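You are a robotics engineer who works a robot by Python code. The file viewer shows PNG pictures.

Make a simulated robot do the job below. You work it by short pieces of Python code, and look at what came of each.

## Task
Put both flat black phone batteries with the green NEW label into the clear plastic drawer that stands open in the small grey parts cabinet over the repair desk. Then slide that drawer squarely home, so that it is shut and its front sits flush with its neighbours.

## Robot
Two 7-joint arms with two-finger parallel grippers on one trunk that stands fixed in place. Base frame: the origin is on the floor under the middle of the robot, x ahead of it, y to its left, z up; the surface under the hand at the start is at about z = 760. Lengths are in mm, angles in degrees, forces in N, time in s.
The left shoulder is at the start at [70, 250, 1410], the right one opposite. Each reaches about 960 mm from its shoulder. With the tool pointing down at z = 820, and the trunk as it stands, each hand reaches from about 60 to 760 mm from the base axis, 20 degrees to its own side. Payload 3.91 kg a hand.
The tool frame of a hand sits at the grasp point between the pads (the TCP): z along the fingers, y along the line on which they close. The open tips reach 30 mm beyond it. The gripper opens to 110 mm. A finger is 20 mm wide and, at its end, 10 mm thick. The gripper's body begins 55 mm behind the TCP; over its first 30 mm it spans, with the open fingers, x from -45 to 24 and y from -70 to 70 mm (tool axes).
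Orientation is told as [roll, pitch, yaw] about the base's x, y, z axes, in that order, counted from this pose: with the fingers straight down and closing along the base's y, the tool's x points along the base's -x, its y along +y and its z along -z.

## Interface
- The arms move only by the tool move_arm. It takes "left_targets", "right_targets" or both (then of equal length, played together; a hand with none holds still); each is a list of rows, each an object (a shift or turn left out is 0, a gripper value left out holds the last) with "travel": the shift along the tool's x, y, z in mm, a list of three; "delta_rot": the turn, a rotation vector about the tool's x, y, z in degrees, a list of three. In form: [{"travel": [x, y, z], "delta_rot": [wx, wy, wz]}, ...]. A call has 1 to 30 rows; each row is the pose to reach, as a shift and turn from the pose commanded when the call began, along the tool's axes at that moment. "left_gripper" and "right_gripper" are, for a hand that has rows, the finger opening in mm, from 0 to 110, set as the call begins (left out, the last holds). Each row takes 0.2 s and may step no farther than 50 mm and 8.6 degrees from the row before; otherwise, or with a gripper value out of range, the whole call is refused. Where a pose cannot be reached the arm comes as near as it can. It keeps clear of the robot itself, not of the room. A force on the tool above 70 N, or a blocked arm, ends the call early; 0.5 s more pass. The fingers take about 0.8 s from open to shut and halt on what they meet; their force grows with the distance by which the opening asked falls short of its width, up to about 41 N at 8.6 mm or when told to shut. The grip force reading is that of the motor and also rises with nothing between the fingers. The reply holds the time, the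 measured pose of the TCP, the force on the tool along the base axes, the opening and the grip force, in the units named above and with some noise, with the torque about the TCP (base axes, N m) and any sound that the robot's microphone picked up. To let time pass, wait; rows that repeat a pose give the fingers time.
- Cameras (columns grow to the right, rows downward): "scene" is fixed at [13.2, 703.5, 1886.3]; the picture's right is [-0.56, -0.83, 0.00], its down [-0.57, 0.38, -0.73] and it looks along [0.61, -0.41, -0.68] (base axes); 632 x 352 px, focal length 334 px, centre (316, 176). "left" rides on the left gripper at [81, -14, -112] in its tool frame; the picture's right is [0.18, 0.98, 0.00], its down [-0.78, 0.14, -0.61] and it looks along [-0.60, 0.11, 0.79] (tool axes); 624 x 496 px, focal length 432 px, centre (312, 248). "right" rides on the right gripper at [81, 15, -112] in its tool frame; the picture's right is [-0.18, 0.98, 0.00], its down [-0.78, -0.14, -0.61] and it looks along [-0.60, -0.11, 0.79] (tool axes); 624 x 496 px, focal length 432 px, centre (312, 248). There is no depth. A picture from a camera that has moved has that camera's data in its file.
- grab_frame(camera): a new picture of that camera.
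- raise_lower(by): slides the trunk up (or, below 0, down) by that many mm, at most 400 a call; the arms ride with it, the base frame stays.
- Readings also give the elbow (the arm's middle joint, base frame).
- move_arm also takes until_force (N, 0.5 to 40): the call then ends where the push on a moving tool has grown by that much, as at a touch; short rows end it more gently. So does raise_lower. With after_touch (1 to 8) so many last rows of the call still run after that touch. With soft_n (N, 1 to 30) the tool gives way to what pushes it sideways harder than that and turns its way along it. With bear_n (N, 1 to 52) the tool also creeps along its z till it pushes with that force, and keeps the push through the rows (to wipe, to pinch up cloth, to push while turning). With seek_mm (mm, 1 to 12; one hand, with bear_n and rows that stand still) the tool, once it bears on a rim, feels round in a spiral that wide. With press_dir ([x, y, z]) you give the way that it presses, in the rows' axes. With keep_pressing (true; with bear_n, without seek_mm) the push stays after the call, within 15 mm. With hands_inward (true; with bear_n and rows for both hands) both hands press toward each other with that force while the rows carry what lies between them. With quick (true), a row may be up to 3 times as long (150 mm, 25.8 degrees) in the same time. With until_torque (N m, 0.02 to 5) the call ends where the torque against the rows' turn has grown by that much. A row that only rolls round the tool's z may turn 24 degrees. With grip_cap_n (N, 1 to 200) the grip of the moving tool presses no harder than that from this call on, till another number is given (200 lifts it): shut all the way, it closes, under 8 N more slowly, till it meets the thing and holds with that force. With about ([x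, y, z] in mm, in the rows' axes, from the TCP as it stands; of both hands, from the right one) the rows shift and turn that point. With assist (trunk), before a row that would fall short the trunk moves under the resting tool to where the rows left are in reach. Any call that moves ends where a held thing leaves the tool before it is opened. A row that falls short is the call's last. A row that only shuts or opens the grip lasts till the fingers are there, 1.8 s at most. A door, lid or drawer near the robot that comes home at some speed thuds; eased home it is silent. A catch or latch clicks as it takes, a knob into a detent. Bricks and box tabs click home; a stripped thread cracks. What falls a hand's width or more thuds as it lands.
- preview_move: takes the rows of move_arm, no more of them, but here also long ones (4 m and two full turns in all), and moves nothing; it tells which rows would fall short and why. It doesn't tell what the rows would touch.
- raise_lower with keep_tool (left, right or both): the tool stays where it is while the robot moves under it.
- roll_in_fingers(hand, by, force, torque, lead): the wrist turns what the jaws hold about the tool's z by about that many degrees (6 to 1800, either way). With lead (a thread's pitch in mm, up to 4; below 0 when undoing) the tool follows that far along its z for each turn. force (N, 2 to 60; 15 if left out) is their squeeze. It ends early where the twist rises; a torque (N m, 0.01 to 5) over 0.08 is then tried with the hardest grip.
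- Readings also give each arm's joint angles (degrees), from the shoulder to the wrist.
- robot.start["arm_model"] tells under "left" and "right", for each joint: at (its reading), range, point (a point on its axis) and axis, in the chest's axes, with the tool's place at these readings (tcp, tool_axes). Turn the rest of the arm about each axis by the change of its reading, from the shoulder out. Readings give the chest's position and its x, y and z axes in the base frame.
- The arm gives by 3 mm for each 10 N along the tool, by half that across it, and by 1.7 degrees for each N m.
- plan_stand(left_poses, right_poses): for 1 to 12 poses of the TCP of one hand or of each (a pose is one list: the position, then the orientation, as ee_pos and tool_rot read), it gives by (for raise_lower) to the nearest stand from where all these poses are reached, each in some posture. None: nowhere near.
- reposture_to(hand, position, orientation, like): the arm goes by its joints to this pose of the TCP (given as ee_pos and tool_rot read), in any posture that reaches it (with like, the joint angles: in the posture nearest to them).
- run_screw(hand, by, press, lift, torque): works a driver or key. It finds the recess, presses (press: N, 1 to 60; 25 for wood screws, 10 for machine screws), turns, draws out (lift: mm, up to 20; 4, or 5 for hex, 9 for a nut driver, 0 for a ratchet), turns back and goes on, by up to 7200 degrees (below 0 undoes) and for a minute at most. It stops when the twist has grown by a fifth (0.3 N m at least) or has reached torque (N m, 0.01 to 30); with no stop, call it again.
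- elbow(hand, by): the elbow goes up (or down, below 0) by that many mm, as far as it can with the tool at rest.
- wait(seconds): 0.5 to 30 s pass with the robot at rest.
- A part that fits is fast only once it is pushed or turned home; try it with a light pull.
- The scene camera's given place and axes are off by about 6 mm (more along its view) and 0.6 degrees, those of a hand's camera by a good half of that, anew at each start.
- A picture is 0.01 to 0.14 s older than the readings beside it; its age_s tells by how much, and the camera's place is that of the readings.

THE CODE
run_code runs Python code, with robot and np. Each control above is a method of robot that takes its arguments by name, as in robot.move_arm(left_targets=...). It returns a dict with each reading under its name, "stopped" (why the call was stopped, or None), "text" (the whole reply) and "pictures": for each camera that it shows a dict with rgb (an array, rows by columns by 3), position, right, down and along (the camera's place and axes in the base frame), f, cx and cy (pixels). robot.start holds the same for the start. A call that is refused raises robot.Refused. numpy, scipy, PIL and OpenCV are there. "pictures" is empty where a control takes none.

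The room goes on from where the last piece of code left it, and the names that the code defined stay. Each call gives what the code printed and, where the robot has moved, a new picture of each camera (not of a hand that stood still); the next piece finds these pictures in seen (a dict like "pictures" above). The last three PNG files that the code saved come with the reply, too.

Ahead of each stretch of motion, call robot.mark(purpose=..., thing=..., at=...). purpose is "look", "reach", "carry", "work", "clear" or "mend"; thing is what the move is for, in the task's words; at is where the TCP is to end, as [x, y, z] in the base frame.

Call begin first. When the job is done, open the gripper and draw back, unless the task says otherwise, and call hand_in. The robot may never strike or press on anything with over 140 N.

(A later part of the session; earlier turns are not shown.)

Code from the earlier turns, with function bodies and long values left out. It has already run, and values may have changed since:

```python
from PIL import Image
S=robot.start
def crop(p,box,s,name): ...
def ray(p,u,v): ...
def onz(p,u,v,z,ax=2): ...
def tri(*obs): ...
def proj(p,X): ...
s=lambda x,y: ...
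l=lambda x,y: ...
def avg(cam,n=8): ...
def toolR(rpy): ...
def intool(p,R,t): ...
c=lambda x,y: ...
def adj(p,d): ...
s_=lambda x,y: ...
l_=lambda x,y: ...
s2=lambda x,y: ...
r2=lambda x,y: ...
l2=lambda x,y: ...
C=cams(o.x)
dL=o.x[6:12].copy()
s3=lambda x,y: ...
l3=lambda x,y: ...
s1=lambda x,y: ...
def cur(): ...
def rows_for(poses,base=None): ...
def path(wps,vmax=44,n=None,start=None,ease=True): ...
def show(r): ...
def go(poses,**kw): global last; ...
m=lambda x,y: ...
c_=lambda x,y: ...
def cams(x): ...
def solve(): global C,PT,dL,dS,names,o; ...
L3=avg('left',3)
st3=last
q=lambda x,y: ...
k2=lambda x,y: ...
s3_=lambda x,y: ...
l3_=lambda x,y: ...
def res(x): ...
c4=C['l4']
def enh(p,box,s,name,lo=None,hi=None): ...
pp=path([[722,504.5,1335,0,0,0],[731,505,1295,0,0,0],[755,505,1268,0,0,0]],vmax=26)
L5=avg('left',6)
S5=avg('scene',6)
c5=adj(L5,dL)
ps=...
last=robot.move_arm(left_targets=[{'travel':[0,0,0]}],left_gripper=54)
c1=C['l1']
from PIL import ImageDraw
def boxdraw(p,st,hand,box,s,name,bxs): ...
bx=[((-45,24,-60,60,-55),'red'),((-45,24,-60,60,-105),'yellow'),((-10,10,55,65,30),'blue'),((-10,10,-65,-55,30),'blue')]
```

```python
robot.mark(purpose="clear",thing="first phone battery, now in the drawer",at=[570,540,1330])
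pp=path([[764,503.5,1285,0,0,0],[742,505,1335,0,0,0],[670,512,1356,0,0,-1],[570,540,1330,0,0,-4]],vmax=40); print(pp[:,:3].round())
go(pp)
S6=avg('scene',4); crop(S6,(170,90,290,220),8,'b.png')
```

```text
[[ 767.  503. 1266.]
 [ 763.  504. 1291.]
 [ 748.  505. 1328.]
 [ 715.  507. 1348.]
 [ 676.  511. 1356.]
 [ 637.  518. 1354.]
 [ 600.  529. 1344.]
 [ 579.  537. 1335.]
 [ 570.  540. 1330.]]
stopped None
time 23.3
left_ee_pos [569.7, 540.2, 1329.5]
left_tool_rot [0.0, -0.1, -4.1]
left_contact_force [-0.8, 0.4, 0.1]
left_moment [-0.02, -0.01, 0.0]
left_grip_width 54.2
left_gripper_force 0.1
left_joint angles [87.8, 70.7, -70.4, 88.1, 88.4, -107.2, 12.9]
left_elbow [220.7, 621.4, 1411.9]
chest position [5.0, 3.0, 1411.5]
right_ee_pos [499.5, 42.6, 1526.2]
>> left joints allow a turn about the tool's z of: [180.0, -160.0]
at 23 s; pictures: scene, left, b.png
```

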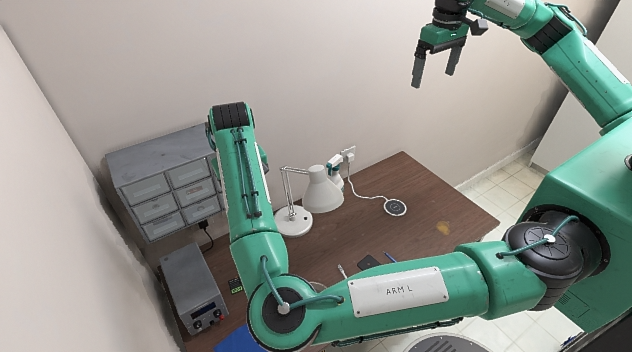

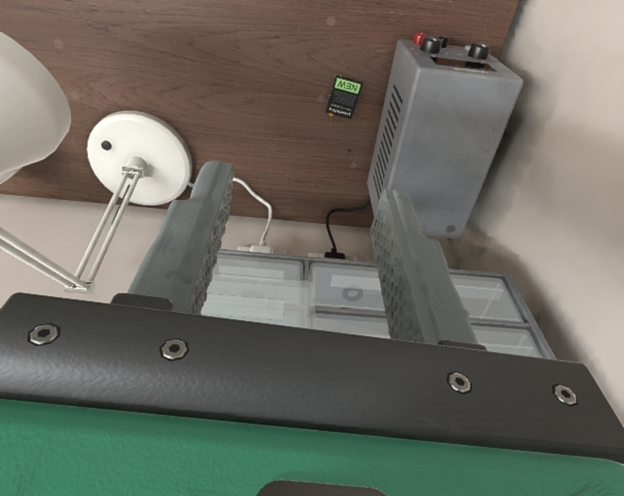

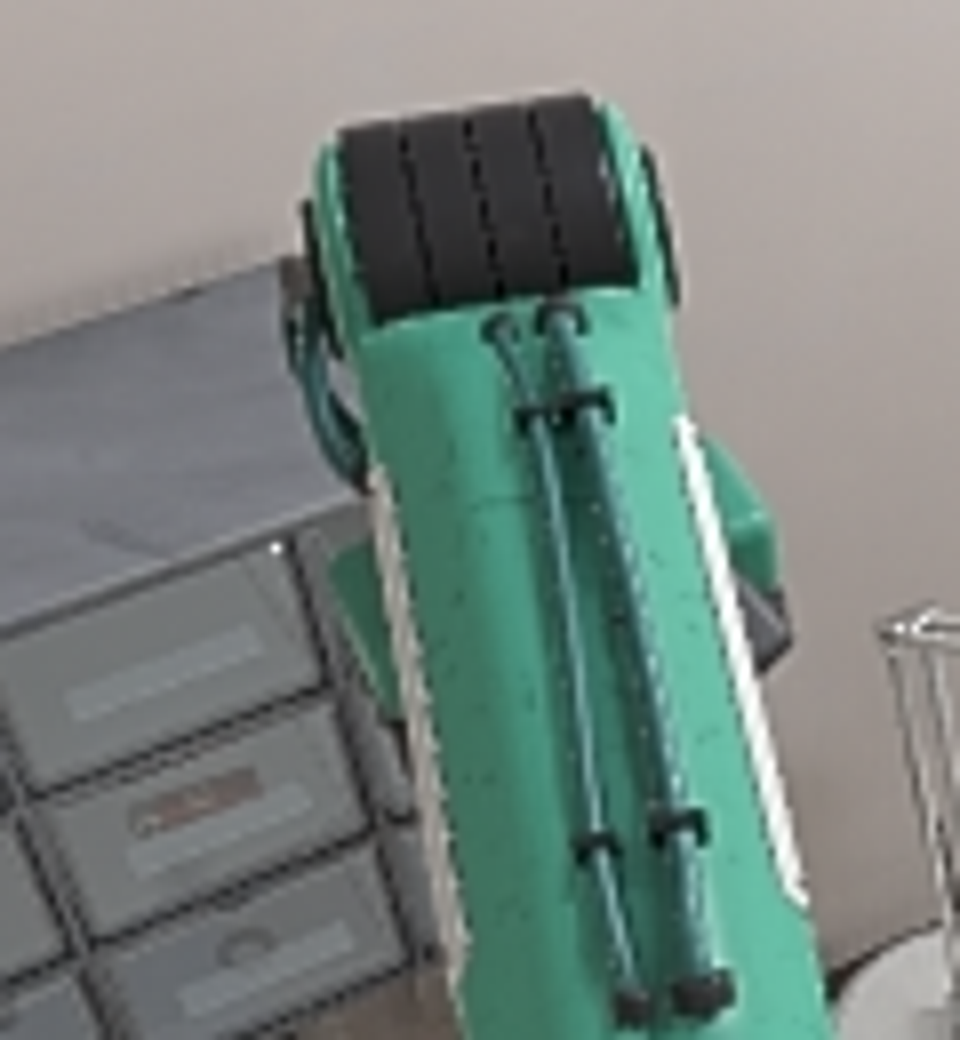

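```python
robot.mark(purpose="reach",thing="second phone battery with the green NEW label",at=[700,605,790])
last=robot.raise_lower(by=-300); show(last)
pp=path([[605,562,955,0,0,-5.5],[675,594,880,0,0,-7.5],[698,601,828,0,0,-7.7]],vmax=36); print(pp[:,:3].round())
pv=robot.preview_move(left_targets=rows_for(list(pp)+[[702,606,788,0,0,-7.7]]))['text']; print(pv)
if 'every row' in pv and last['stopped'] is None:
    go(pp,left_gripper=62)
    L7=avg('left',4); st7=last; S7=avg('scene',4)
    crop(L7,(0,0,624,360),2,'a.png'); crop(S7,(140,200,300,352),7,'b.png')
```

```text
stopped None
time 27.6
left_ee_pos [570.6, 539.9, 1030.9]
left_tool_rot [0.0, -0.1, -4.1]
left_contact_force [-0.3, -0.1, 0.5]
left_moment [0.01, 0.04, 0.01]
left_grip_width 54.2
left_gripper_force 0.1
left_joint angles [89.0, 70.6, -71.9, 87.6, 88.8, -106.9, 12.7]
left_elbow [223.1, 621.0, 1113.9]
chest position [3.6, 3.1, 1109.1]
right_ee_pos [498.1, 42.4, 1226.8]
[[ 573.  542. 1023.]
 [ 580.  547. 1005.]
 [ 593.  555.  976.]
 [ 609.  564.  949.]
 [ 630.  575.  927.]
 [ 652.  585.  907.]
 [ 673.  593.  883.]
 [ 688.  598.  855.]
 [ 695.  600.  836.]
 [ 698.  601.  828.]]
every row is in reach
stopped None
time 30.8
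left_ee_pos [696.4, 604.1, 827.0]
left_tool_rot [-0.1, 0.2, -7.3]
left_contact_force [-0.2, -0.2, -0.5]
left_moment [0.0, 0.01, 0.0]
left_grip_width 62.2
left_gripper_force 0.0
left_joint angles [76.0, 51.6, -76.9, 47.7, 82.2, -85.6, -12.0]
left_elbow [326.4, 554.6, 1054.4]
chest position [4.0, 2.5, 1110.5]
right_ee_pos [499.3, 42.9, 1227.8]
>> left joints allow a turn about the tool's z of: [160.0, -180.0]
at 31 s; pictures: scene, right, left, a.png, b.png
```

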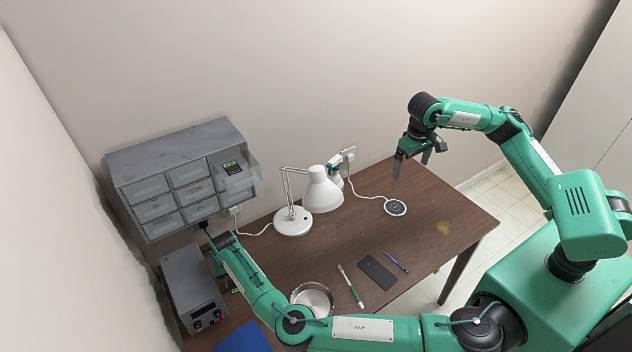

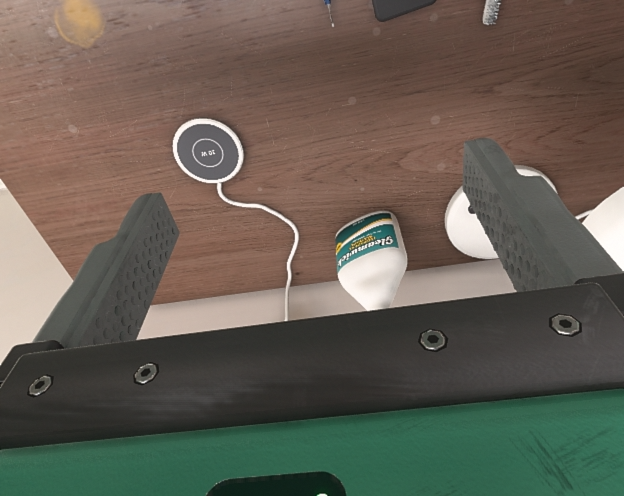

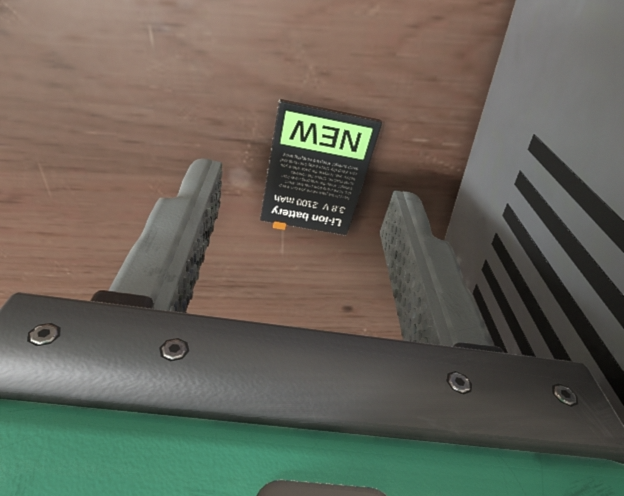

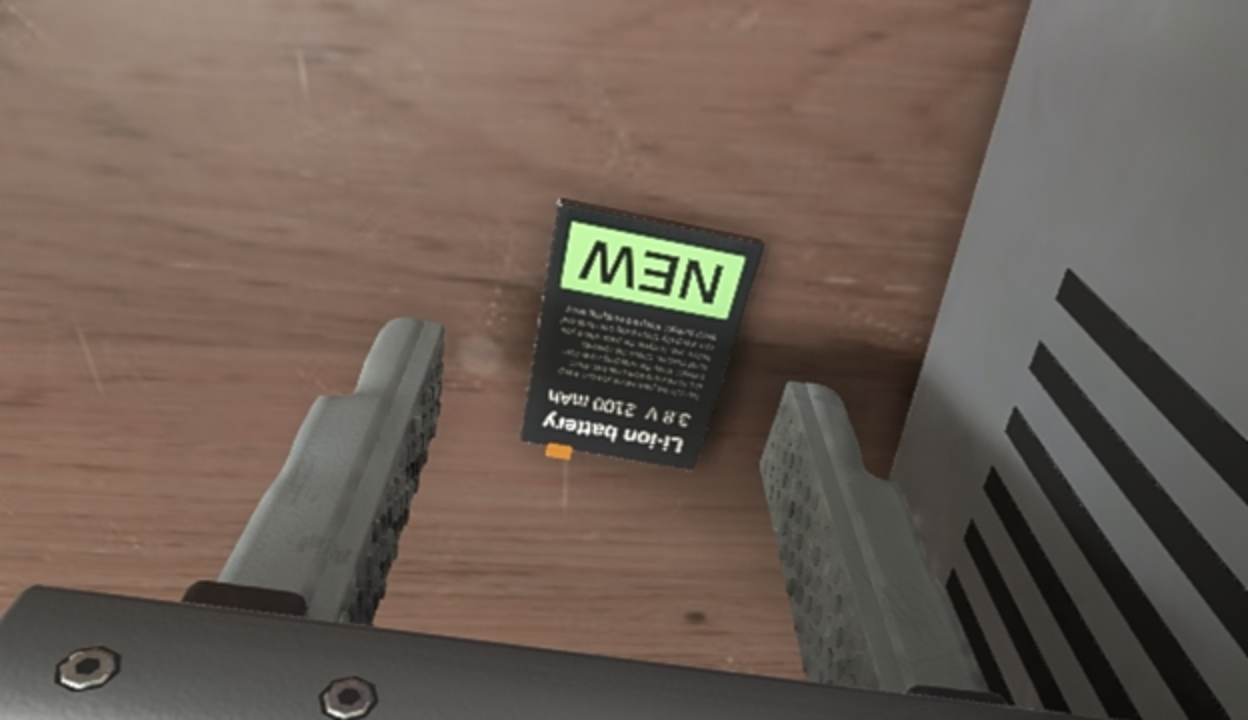

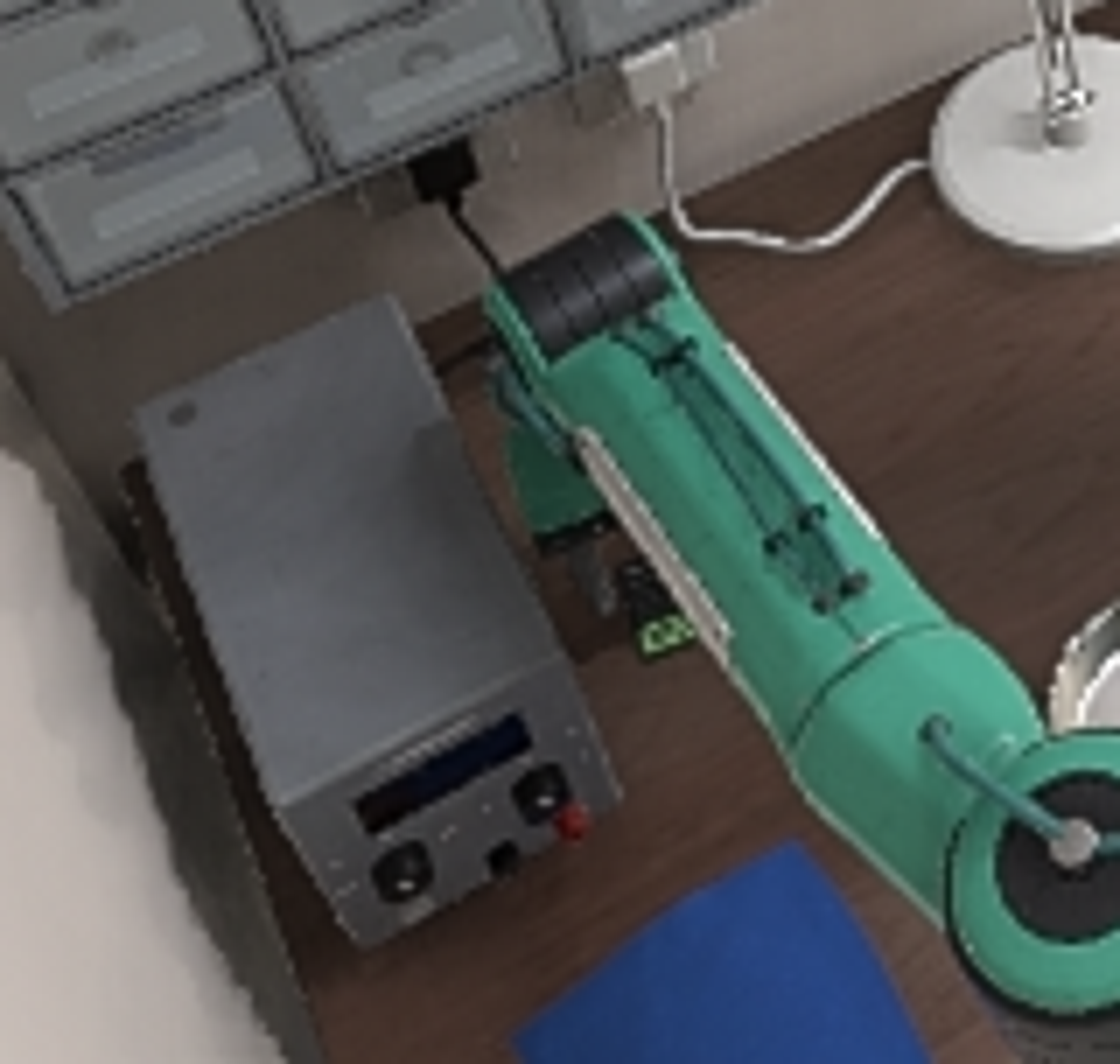

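```python
c7=adj(L7,dL)
qq=np.array([onz(c7,x/2,y/2,764.5) for x,y in[(558,203),(765,246),(693,470),(521,440)]]); e=qq-np.roll(qq,1,0)
print(qq,qq.mean(0),np.linalg.norm(e,axis=1),(np.degrees(np.arctan2(e[:,1],e[:,0]))+45)%90-45)
print('psu foot',onz(c7,1030/2,0,760),onz(c7,889/2,478/2,760))
c3=intool(adj(L3,dL),toolR(st3['left_tool_rot']),np.array(st3['left_ee_pos']))
print('A in tool',np.array([onz(c3,150+x/4,80+y/4,25.5) for x,y in[(411,262),(907,346),(752,831),(354,776)]]))
crop(S7,(190,120,290,220),10,'b.png')
```

```text
[[673.45 593.62 764.5 ]
 [680.01 636.54 764.5 ]
 [737.58 627.49 764.5 ]
 [731.02 585.18 764.5 ]] [705.51 610.71 764.5 ] [58.18 43.42 58.28 42.81] [-8.34 -8.69 -8.94 -8.82]
psu foot [633.67 678.19 760.  ] [740.5  678.32 760.  ]
A in tool [[ 19.22 -19.15  25.5 ]
 [ 19.23  23.54  25.5 ]
 [-38.28  22.6   25.5 ]
 [-38.2  -19.4   25.5 ]]
at 31 s; pictures: b.png
```

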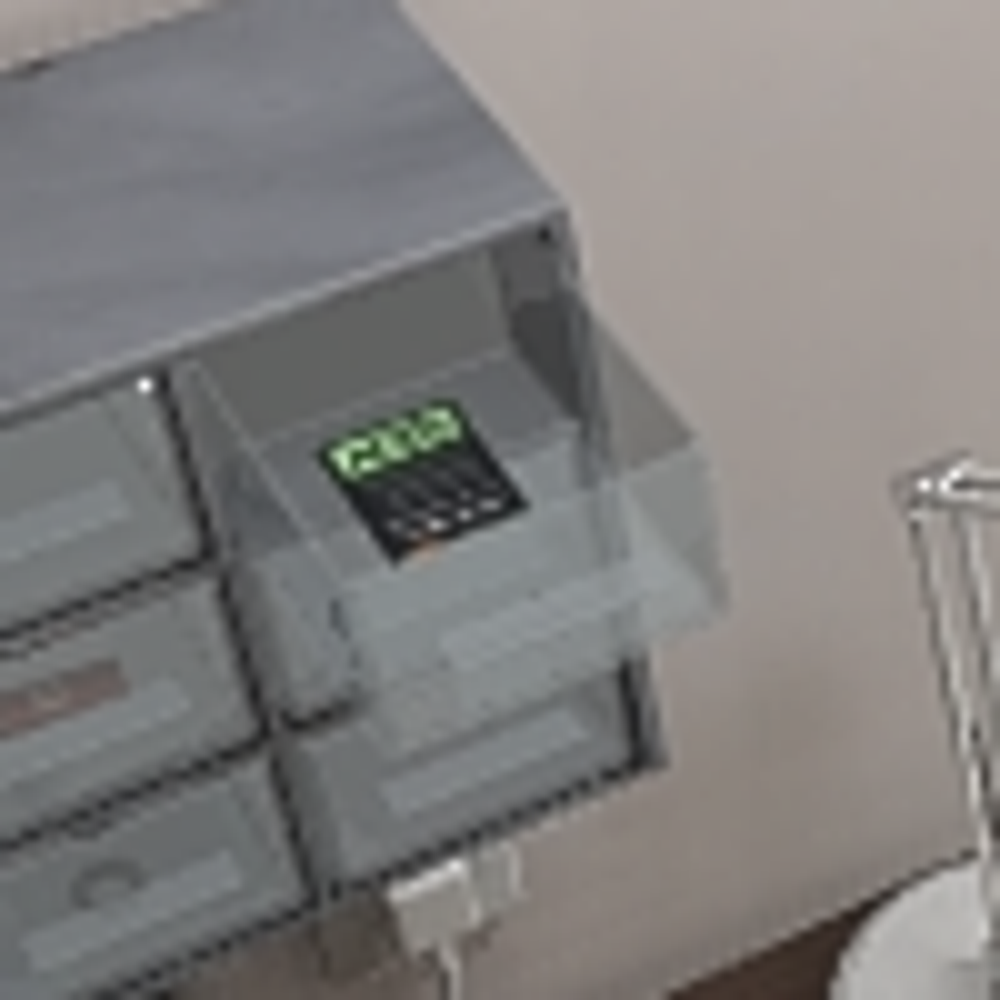

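```python
a=np.r_[cur()]; b=np.array([704.5,607,795,0,0,-8.7])
ps=[]
for t in np.linspace(0,1,8)[1:]:
    w=min(1,t*1.25); p=a+(b-a)*w; p[2]=a[2]+(b[2]-a[2])*t; ps.append(p)
ps+=[[704.5,607,z,0,0,-8.7] for z in [793,791.7]+list(np.arange(790.8,784,-.8))]
go(ps,until_force=2.5)
```

```text
stopped stopped in row 14 (left hand): the force on the tool changed by as much as was asked; the commanded pose now lies on the row's line, as far along as the tool got
time 34.1
left_ee_pos [705.3, 605.1, 789.8]
left_tool_rot [-0.1, -0.3, -8.9]
left_contact_force [0.4, -0.7, 1.0]
left_moment [-0.01, 0.0, -0.01]
left_grip_width 62.2
left_gripper_force 0.0
left_joint angles [73.2, 48.4, -76.1, 41.6, 81.9, -82.1, -16.5]
left_elbow [342.1, 535.5, 1038.0]
chest position [4.1, 2.5, 1110.5]
right_ee_pos [499.4, 42.9, 1227.6]
>> left joints allow a turn about the tool's z of: [150.0, -190.0]
>> stopped in row 14 (left hand): the force on the tool changed by as much as was asked; the commanded pose now lies on the row's line, as far along as the tool got
at 34 s; pictures: scene, left
```

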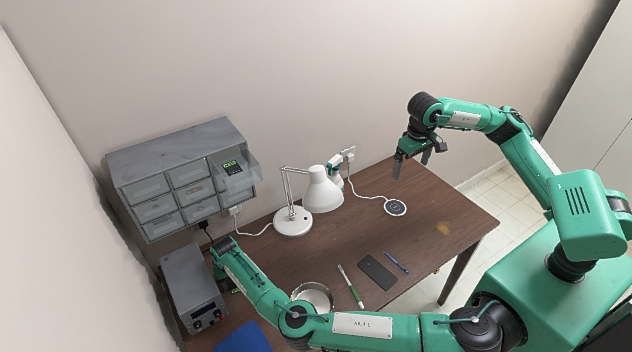

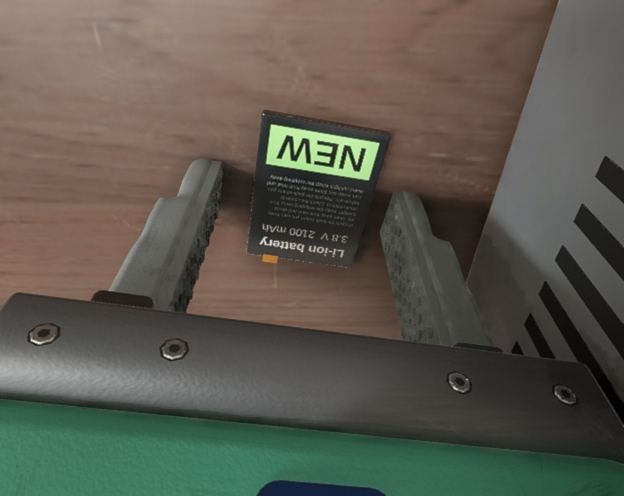

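```python
last=robot.move_arm(left_targets=[{'travel':[0,0,0]}],left_gripper=0,grip_cap_n=15); show(last)
L8=avg('left',3); st8=last
crop(L8,(150,80,470,340),4,'a.png')
```

```text
stopped None
time 36.2
left_ee_pos [705.7, 604.9, 789.8]
left_tool_rot [0.1, -0.2, -9.0]
left_contact_force [0.3, -0.1, 2.3]
left_moment [0.03, -0.03, 0.0]
left_grip_width 43.3
left_gripper_force 12.3
left_joint angles [73.2, 48.2, -76.1, 41.4, 81.6, -82.1, -16.5]
left_elbow [340.3, 531.7, 1035.2]
chest position [3.8, 2.2, 1110.5]
right_ee_pos [499.0, 42.6, 1227.9]
>> left joints allow a turn about the tool's z of: [150.0, -190.0]
at 36 s; pictures: scene, left, a.png
```

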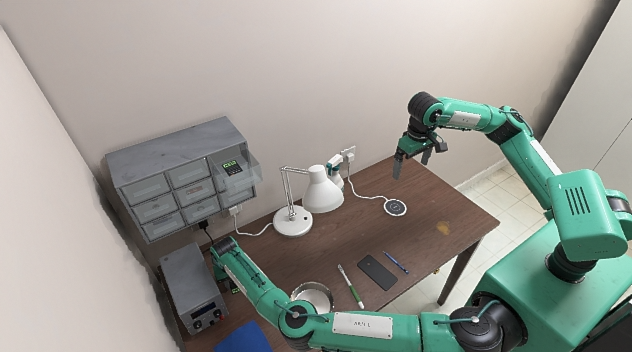

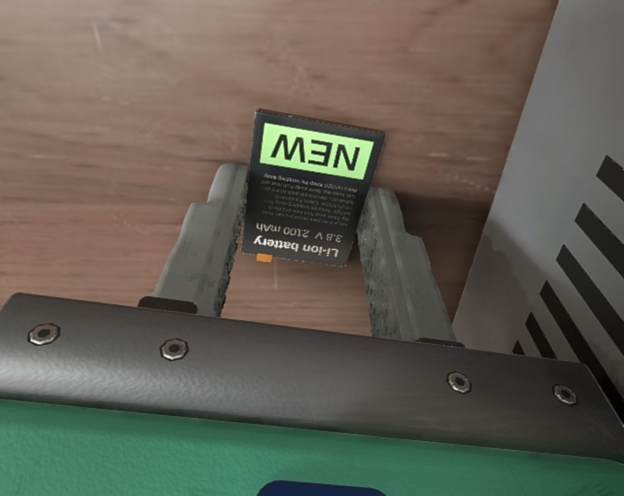

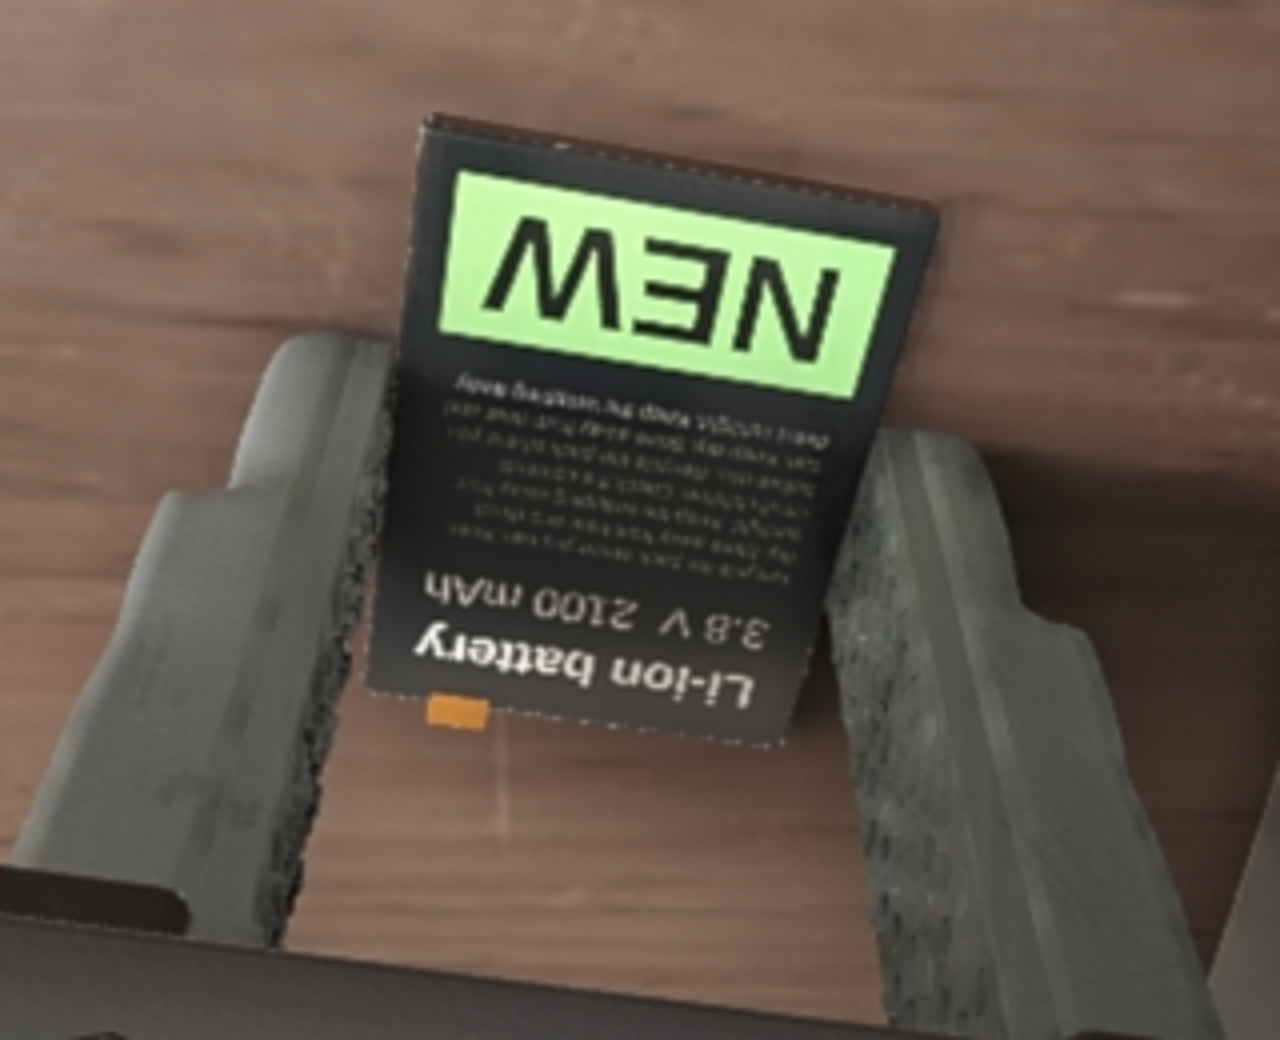

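```python
robot.mark(purpose="carry",thing="second phone battery into the open clear drawer",at=[716,504,1257])
pp=path([[699,599,830,0,0,-8.5],[672,588,882,0,0,-7],[603,556,957,0,0,-4],[568,530,1030,0,0,-2]],vmax=36); print(pp[:,:3].round())
go(pp)
if last['stopped'] is None and last['left_grip_width']>40:
    last=robot.raise_lower(by=300); show(last)
    if last['stopped'] is None and last['left_grip_width']>40:
        pp=path([[620,515,1356,0,0,-1],[680,506,1360,0,0,0],[716,504,1348,0,0,0]],vmax=36); print(pp[:,:3].round())
        go(pp)
        L9=avg('left',6); st9=last
        crop(L9,(0,0,624,360),2,'a.png'); enh(L9,(150,0,480,300),4,'b.png',40,200)
```

```text
[[ 705.  604.  798.]
 [ 702.  601.  819.]
 [ 691.  595.  850.]
 [ 674.  589.  878.]
 [ 654.  580.  903.]
 [ 631.  570.  925.]
 [ 609.  560.  948.]
 [ 592.  549.  975.]
 [ 578.  539. 1004.]
 [ 571.  533. 1022.]
 [ 568.  530. 1030.]]
stopped None
time 38.9
left_ee_pos [566.7, 530.9, 1030.9]
left_tool_rot [-0.2, 0.1, -2.0]
left_contact_force [-0.2, 1.0, -0.5]
left_moment [0.03, 0.01, 0.03]
left_grip_width 43.3
left_gripper_force 12.5
left_joint angles [85.9, 70.3, -68.0, 89.2, 88.3, -108.0, 16.3]
left_elbow [220.4, 620.1, 1111.7]
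chest position [3.5, 2.6, 1110.9]
right_ee_pos [499.3, 42.9, 1227.7]
>> left joints allow a turn about the tool's z of: [180.0, -150.0]
stopped None
time 43.1
left_ee_pos [568.0, 530.9, 1328.9]
left_tool_rot [-0.2, 0.2, -2.2]
left_contact_force [-0.1, -0.4, -0.2]
left_moment [-0.04, 0.0, -0.01]
left_grip_width 43.3
left_gripper_force 12.9
left_joint angles [86.9, 70.5, -69.4, 89.2, 88.7, -107.5, 16.3]
left_elbow [221.4, 620.6, 1412.0]
chest position [6.6, 2.2, 1412.7]
right_ee_pos [499.1, 42.2, 1526.3]
[[ 575.  528. 1334.]
 [ 591.  522. 1345.]
 [ 622.  515. 1356.]
 [ 655.  509. 1359.]
 [ 688.  505. 1359.]
 [ 708.  504. 1352.]
 [ 716.  504. 1348.]]
stopped None
time 45.1
left_ee_pos [715.3, 504.0, 1350.0]
left_tool_rot [0.1, -0.2, -0.1]
left_contact_force [0.0, -0.4, -0.6]
left_moment [0.01, -0.02, 0.04]
left_grip_width 43.3
left_gripper_force 12.0
left_joint angles [93.1, 47.0, -72.1, 56.0, 79.9, -107.5, 7.6]
left_elbow [356.4, 527.2, 1436.7]
chest position [6.9, 1.7, 1412.7]
right_ee_pos [497.3, 43.7, 1528.0]
>> left joints allow a turn about the tool's z of: [180.0, -160.0]
at 45 s; pictures: scene, right, left, a.png, b.png
```

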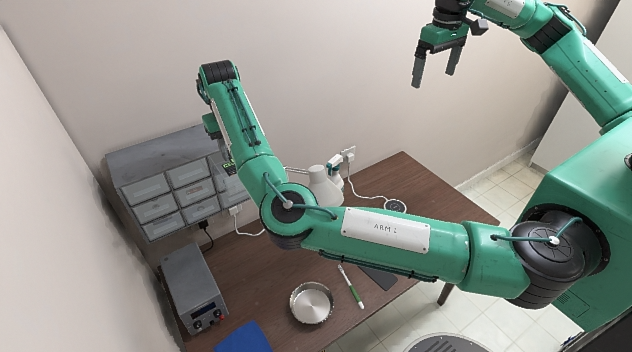

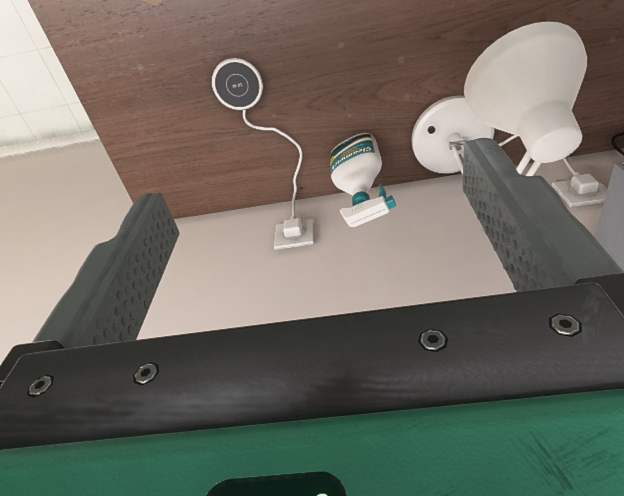

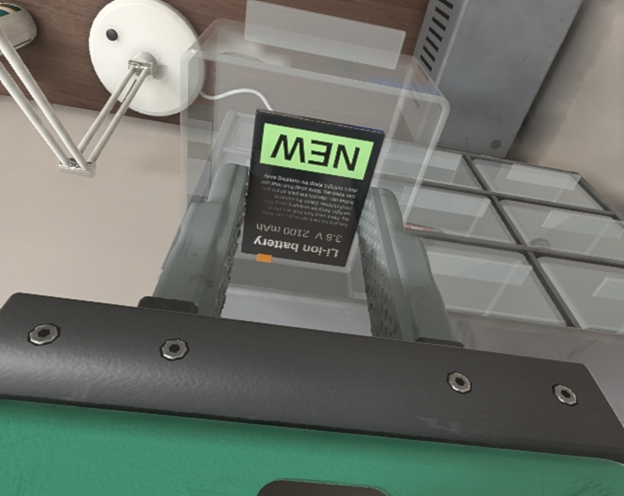

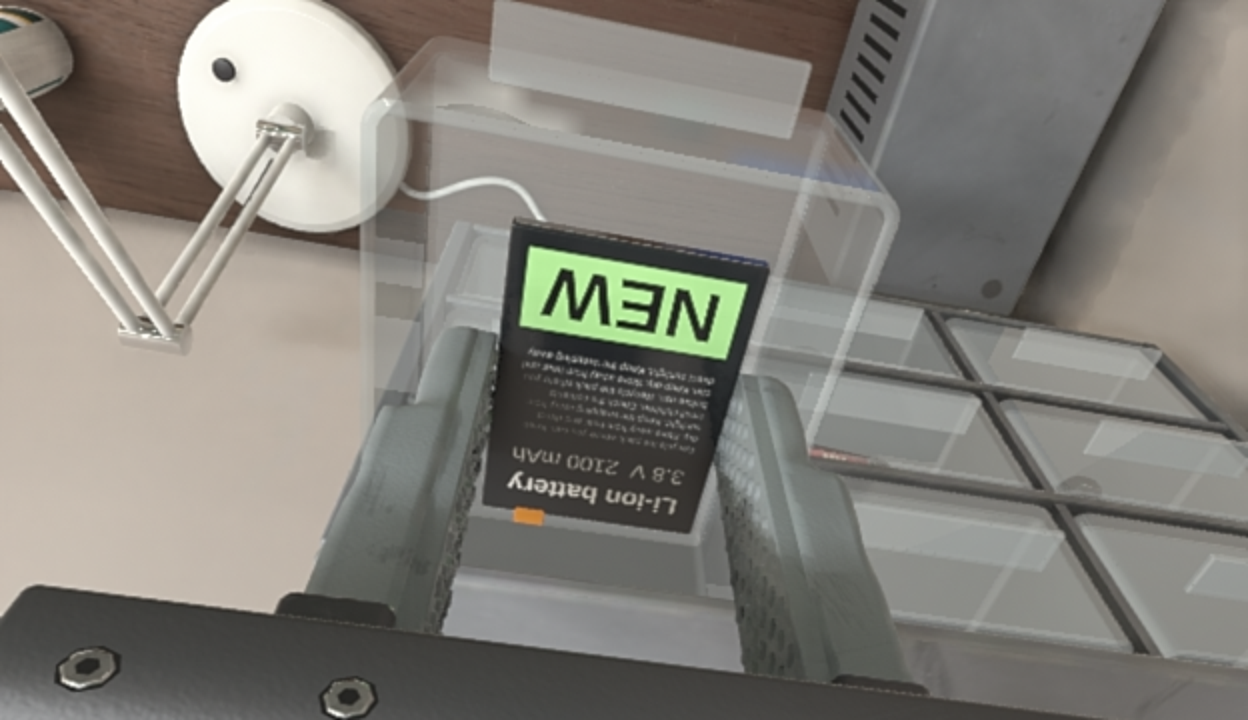

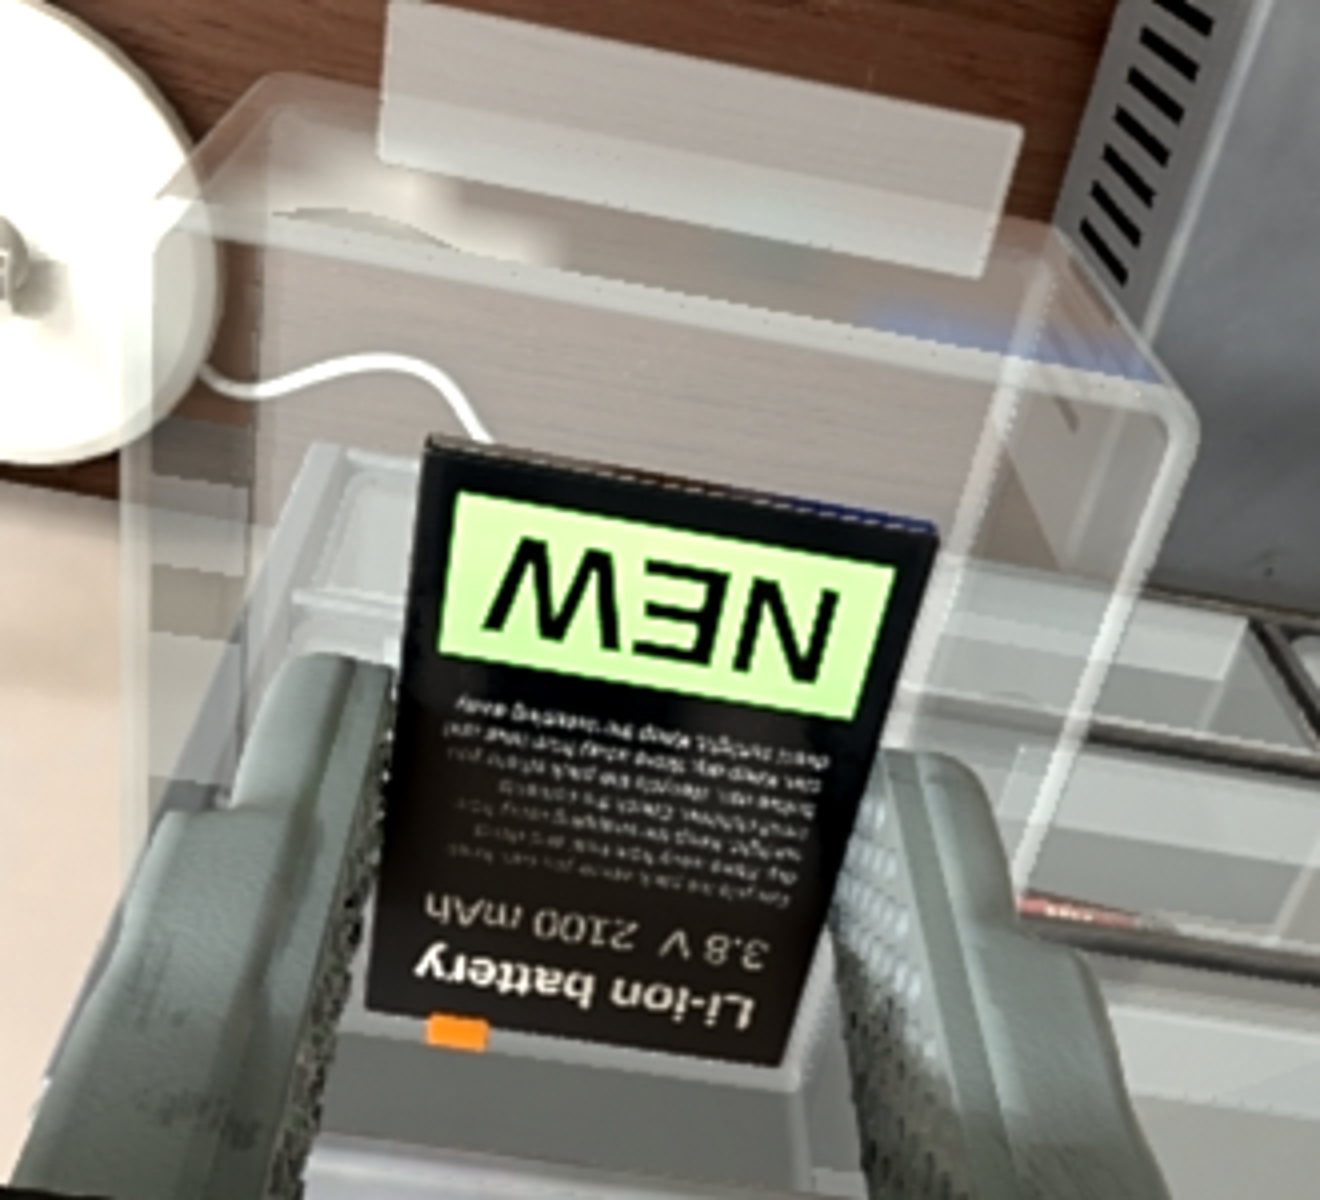

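```python
c9=adj(L9,dL); k9=lambda x,y:(c9,150+x/4,y/4); k4=lambda x,y:(c4,180+x/5,y/5)
t9=intool(c9,toolR(st9['left_tool_rot']),np.array(st9['left_ee_pos']))
print('B in tool',np.array([onz(t9,150+x/4,y/4,25.5) for x,y in[(424,447),(939,537),(780,1067),(366,1008),(457,1047)]]))
print('front outer',[onz(*k9(*k),1287.5) for k in[(220,207),(1130,383)]],'inner',[onz(*k9(*k),1287.5) for k in[(230,241),(1120,409)]])
print('sides outer',[onz(*k9(*k),1287.5) for k in[(123,300),(121,800),(1190,470),(1040,860)]])
print('bottom front',[onz(*k9(*k),1223) for k in[(290,72),(1030,216)]])
print('handle root (x=681)',[onz(*k,681,0) for k in[k9(380,158),k9(978,278),k4(360,272),k4(1007,400)]])
for z in(1250,1255): print('handle tip',z,[onz(*k,z) for k in[k9(390,0),k9(1023,127),k4(375,98),k4(1051,240)]], 'root',onz(*k9(380,158),z))
print('A in scene',[onz(C['s'],190+x/10,120+y/10,1230.5) for x,y in[(322,452),(455,398),(528,503),(392,558)]])
print('front in scene',[onz(C['s'],190+x/10,120+y/10,1287.5) for x,y in[(698,440),(345,594)]])
print('handle scene',tri(k4(375,98),(C['s'],190+70.2,120+58.8)),tri(k4(1051,240),(C['s'],190+45.5,120+67.5)),tri(k4(360,272),(C['s'],190+67.5,120+54.5)),tri(k4(1007,400),(C['s'],190+43.8,120+63.7)))
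print('handle left cam',tri(k4(375,98),(C['l'],*l3_(255,432)[1:])),tri(k4(1051,240),(C['l'],*l3_(705,485)[1:])),tri(k4(360,272),(C['l'],*l3_(250,510)[1:])),tri(k4(1007,400),(C['l'],*l3_(693,566)[1:])))
```

```text
B in tool [[ 30.28 -19.04  25.5 ]
 [ 30.36  23.59  25.5 ]
 [-27.49  23.45  25.5 ]
 [-27.4  -18.95  25.5 ]
 [-30.77  -9.44  25.5 ]]
front outer [array([ 679.74,  461.68, 1287.5 ]), array([ 680.27,  551.16, 1287.5 ])] inner [array([ 682.61,  462.7 , 1287.5 ]), array([ 682.92,  551.06, 1287.5 ])]
sides outer [array([ 689.87,  452.72, 1287.5 ]), array([ 746.87,  452.24, 1287.5 ]), array([ 687.62,  560.27, 1287.5 ]), array([ 736.03,  560.04, 1287.5 ])]
bottom front [array([ 679.86,  457.78, 1223.  ]), array([ 679.69,  552.54, 1223.  ])]
handle root (x=681) [array([ 681.  ,  472.44, 1251.98]), array([ 681.  ,  540.98, 1254.31]), array([ 681.  ,  471.78, 1256.64]), array([ 681.  ,  539.08, 1258.74])]
handle tip 1250 [array([ 665.76,  471.98, 1250.  ]), array([ 665.66,  542.21, 1250.  ]), array([ 666.24,  471.15, 1250.  ]), array([ 666.95,  540.99, 1250.  ])] root [ 681.45  472.24 1250.  ]
handle tip 1255 [array([ 664.99,  472.49, 1255.  ]), array([ 664.89,  541.05, 1255.  ]), array([ 665.33,  471.57, 1255.  ]), array([ 666.03,  539.95, 1255.  ])] root [ 680.31  472.75 1255.  ]
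A in scene [array([ 803.86,  524.34, 1230.5 ]), array([ 805.21,  481.07, 1230.5 ]), array([ 748.61,  482.55, 1230.5 ]), array([ 748.37,  525.2 , 1230.5 ])]
front in scene [array([ 683.05,  452.35, 1287.5 ]), array([ 678.52,  556.5 , 1287.5 ])]
handle scene (array([ 664.4,  468.4, 1254. ]), [3.3, 3.3]) (array([ 664.6,  538. , 1259.4]), [1.1, 1.1]) (array([ 679.2,  468.8, 1259.1]), [3.4, 3.4]) (array([ 679.3,  537. , 1261.2]), [1.8, 1.8])
handle left cam (array([ 664.7,  471.4, 1258.6]), [0.4, 0.4]) (array([ 665.4,  538.4, 1257.3]), [1.1, 1.1]) (array([ 680.4,  471.7, 1259.1]), [0.2, 0.2]) (array([ 680.9,  538.5, 1258.9]), [0.6, 0.6])
at 45 s; pictures: none, as the robot has not moved
```

```python
pp=path([[721,504.5,1322,0,0,0],[719,504.5,1269,0,0,0]],vmax=26); print(pp[:,:3].round())
go(pp)
L10=avg('left',4); st10=last
crop(L10,(0,0,624,360),2,'a.png')
```

```text
[[ 717.  504. 1345.]
 [ 720.  504. 1331.]
 [ 721.  504. 1310.]
 [ 720.  504. 1288.]
 [ 720.  504. 1275.]
 [ 719.  504. 1269.]]
stopped None
time 46.6
left_ee_pos [719.6, 505.8, 1269.6]
left_tool_rot [0.1, 0.0, 0.4]
left_contact_force [0.3, -0.3, -1.1]
left_moment [-0.01, 0.02, 0.0]
left_grip_width 43.3
left_gripper_force 12.4
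left_joint angles [85.2, 48.3, -71.3, 58.2, 78.9, -100.9, 8.7]
left_elbow [350.6, 532.8, 1395.9]
chest position [6.4, 2.8, 1411.7]
right_ee_pos [497.6, 43.7, 1527.9]
>> left joints allow a turn about the tool's z of: [180.0, -160.0]
at 47 s; pictures: scene, left, a.png
```

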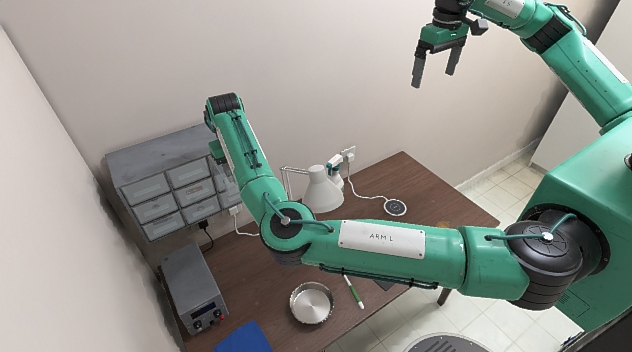

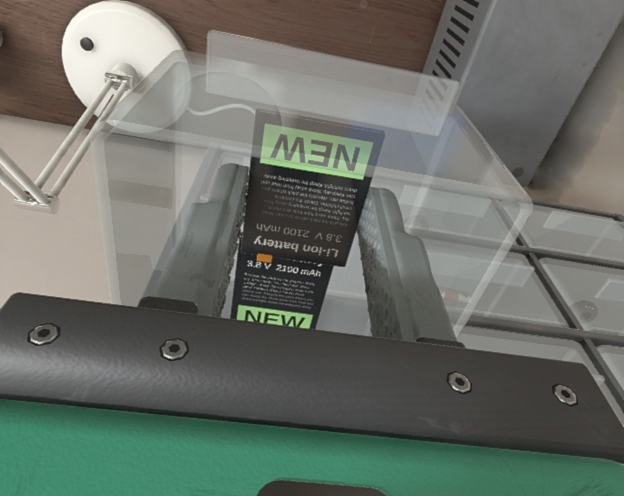

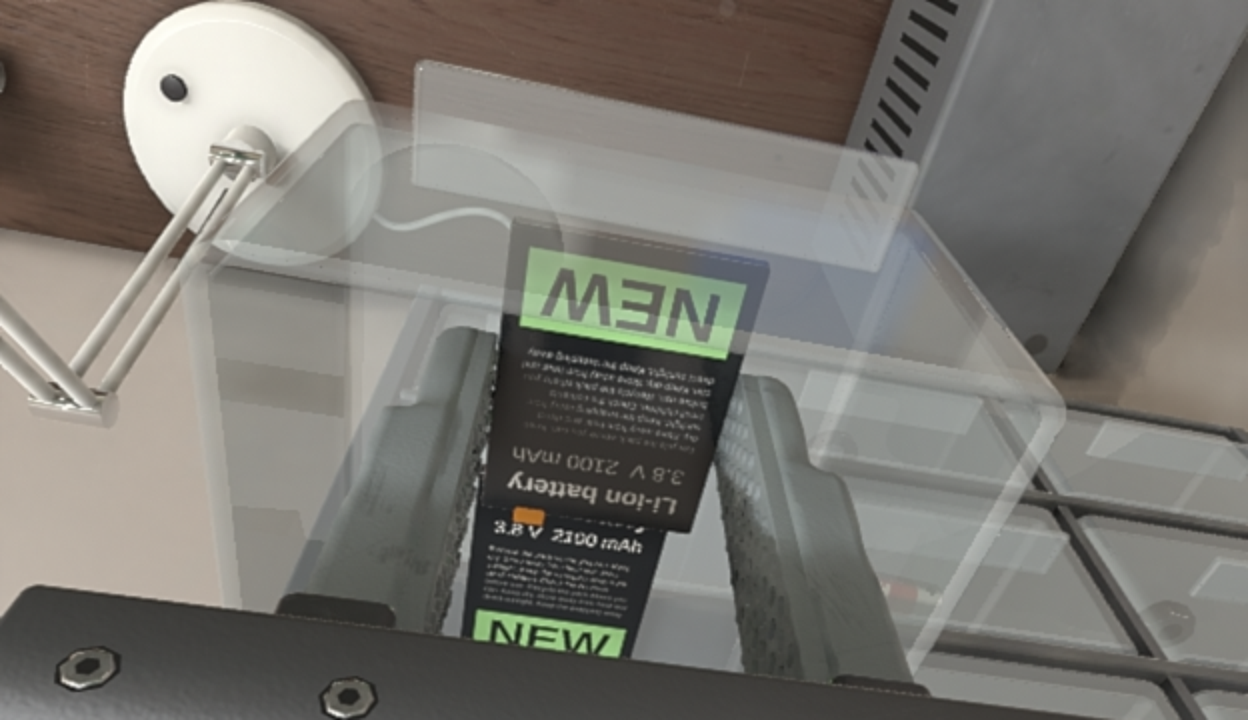

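```python
c10=adj(L10,dL); k10=lambda x,y:(c10,x/2,y/2)
print('label edge of A',onz(*k10(477,608),1230.5),onz(*k10(627,629),1230.5),'in tool before',onz(c3,150+398/4,80+650/4,25.5))
print('front inner',onz(*k10(520,323),1287.5),'outer',onz(*k10(520,298),1287.5),'bottom',onz(*k10(400,104),1223))
print('handle',tri(k10(418,60),k9(390,0),k4(375,98)),tri(k10(920,164),k9(1023,127),k4(1051,240)),tri(k10(412,184),k9(380,158),k4(360,272)),tri(k10(877,271),k9(978,278),k4(1007,400)))
print('sides',onz(*k10(190,320),1287.5),onz(*k10(222,590),1287.5),onz(*k10(1060,435),1287.5),onz(*k10(925,665),1287.5))
```

```text
label edge of A [ 788.08  486.47 1230.5 ] [ 788.49  523.1  1230.5 ] in tool before [-21.2  -16.45  25.5 ]
front inner [ 683.32  490.18 1287.5 ] outer [ 680.25  489.83 1287.5 ] bottom [ 679.5   463.37 1223.  ]
handle (array([ 664.9,  472.1, 1256.1]), [0.2, 0.6, 0.4]) (array([ 664.7,  539.6, 1258.8]), [0.3, 0.7, 0.8]) (array([ 679.7,  472.5, 1259.5]), [0.2, 0.8, 0.7]) (array([ 680.7,  539.9, 1257.2]), [0.2, 0.6, 0.8])
sides [ 689.96  452.94 1287.5 ] [ 733.26  452.66 1287.5 ] [ 686.04  558.79 1287.5 ] [ 729.62  558.95 1287.5 ]
at 47 s; pictures: none, as the robot has not moved
```

```python
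ps=[[718,505.3,1266.5,0,0,0],[717,505,1263.5,0,0,0],[716.8,505,1261,0,0,0]]+[[716.8,505,z,0,0,0] for z in (1259.3,1258.2,1257.4,1256.7)]
go(ps,until_force=1.8)
L11=avg('left',4); st11=last
crop(L11,(0,0,624,360),2,'a.png')
```

```text
stopped None
time 48.2
left_ee_pos [715.8, 504.2, 1257.8]
left_tool_rot [0.0, -0.1, -0.1]
left_contact_force [-0.3, 0.0, -0.8]
left_moment [0.01, -0.01, 0.03]
left_grip_width 43.3
left_gripper_force 12.6
left_joint angles [85.3, 49.1, -73.7, 59.3, 80.6, -99.1, 8.9]
left_elbow [344.6, 536.6, 1394.6]
chest position [5.3, 4.0, 1410.9]
right_ee_pos [497.6, 43.7, 1527.9]
>> left joints allow a turn about the tool's z of: [180.0, -160.0]
at 48 s; pictures: scene, left, a.png
```

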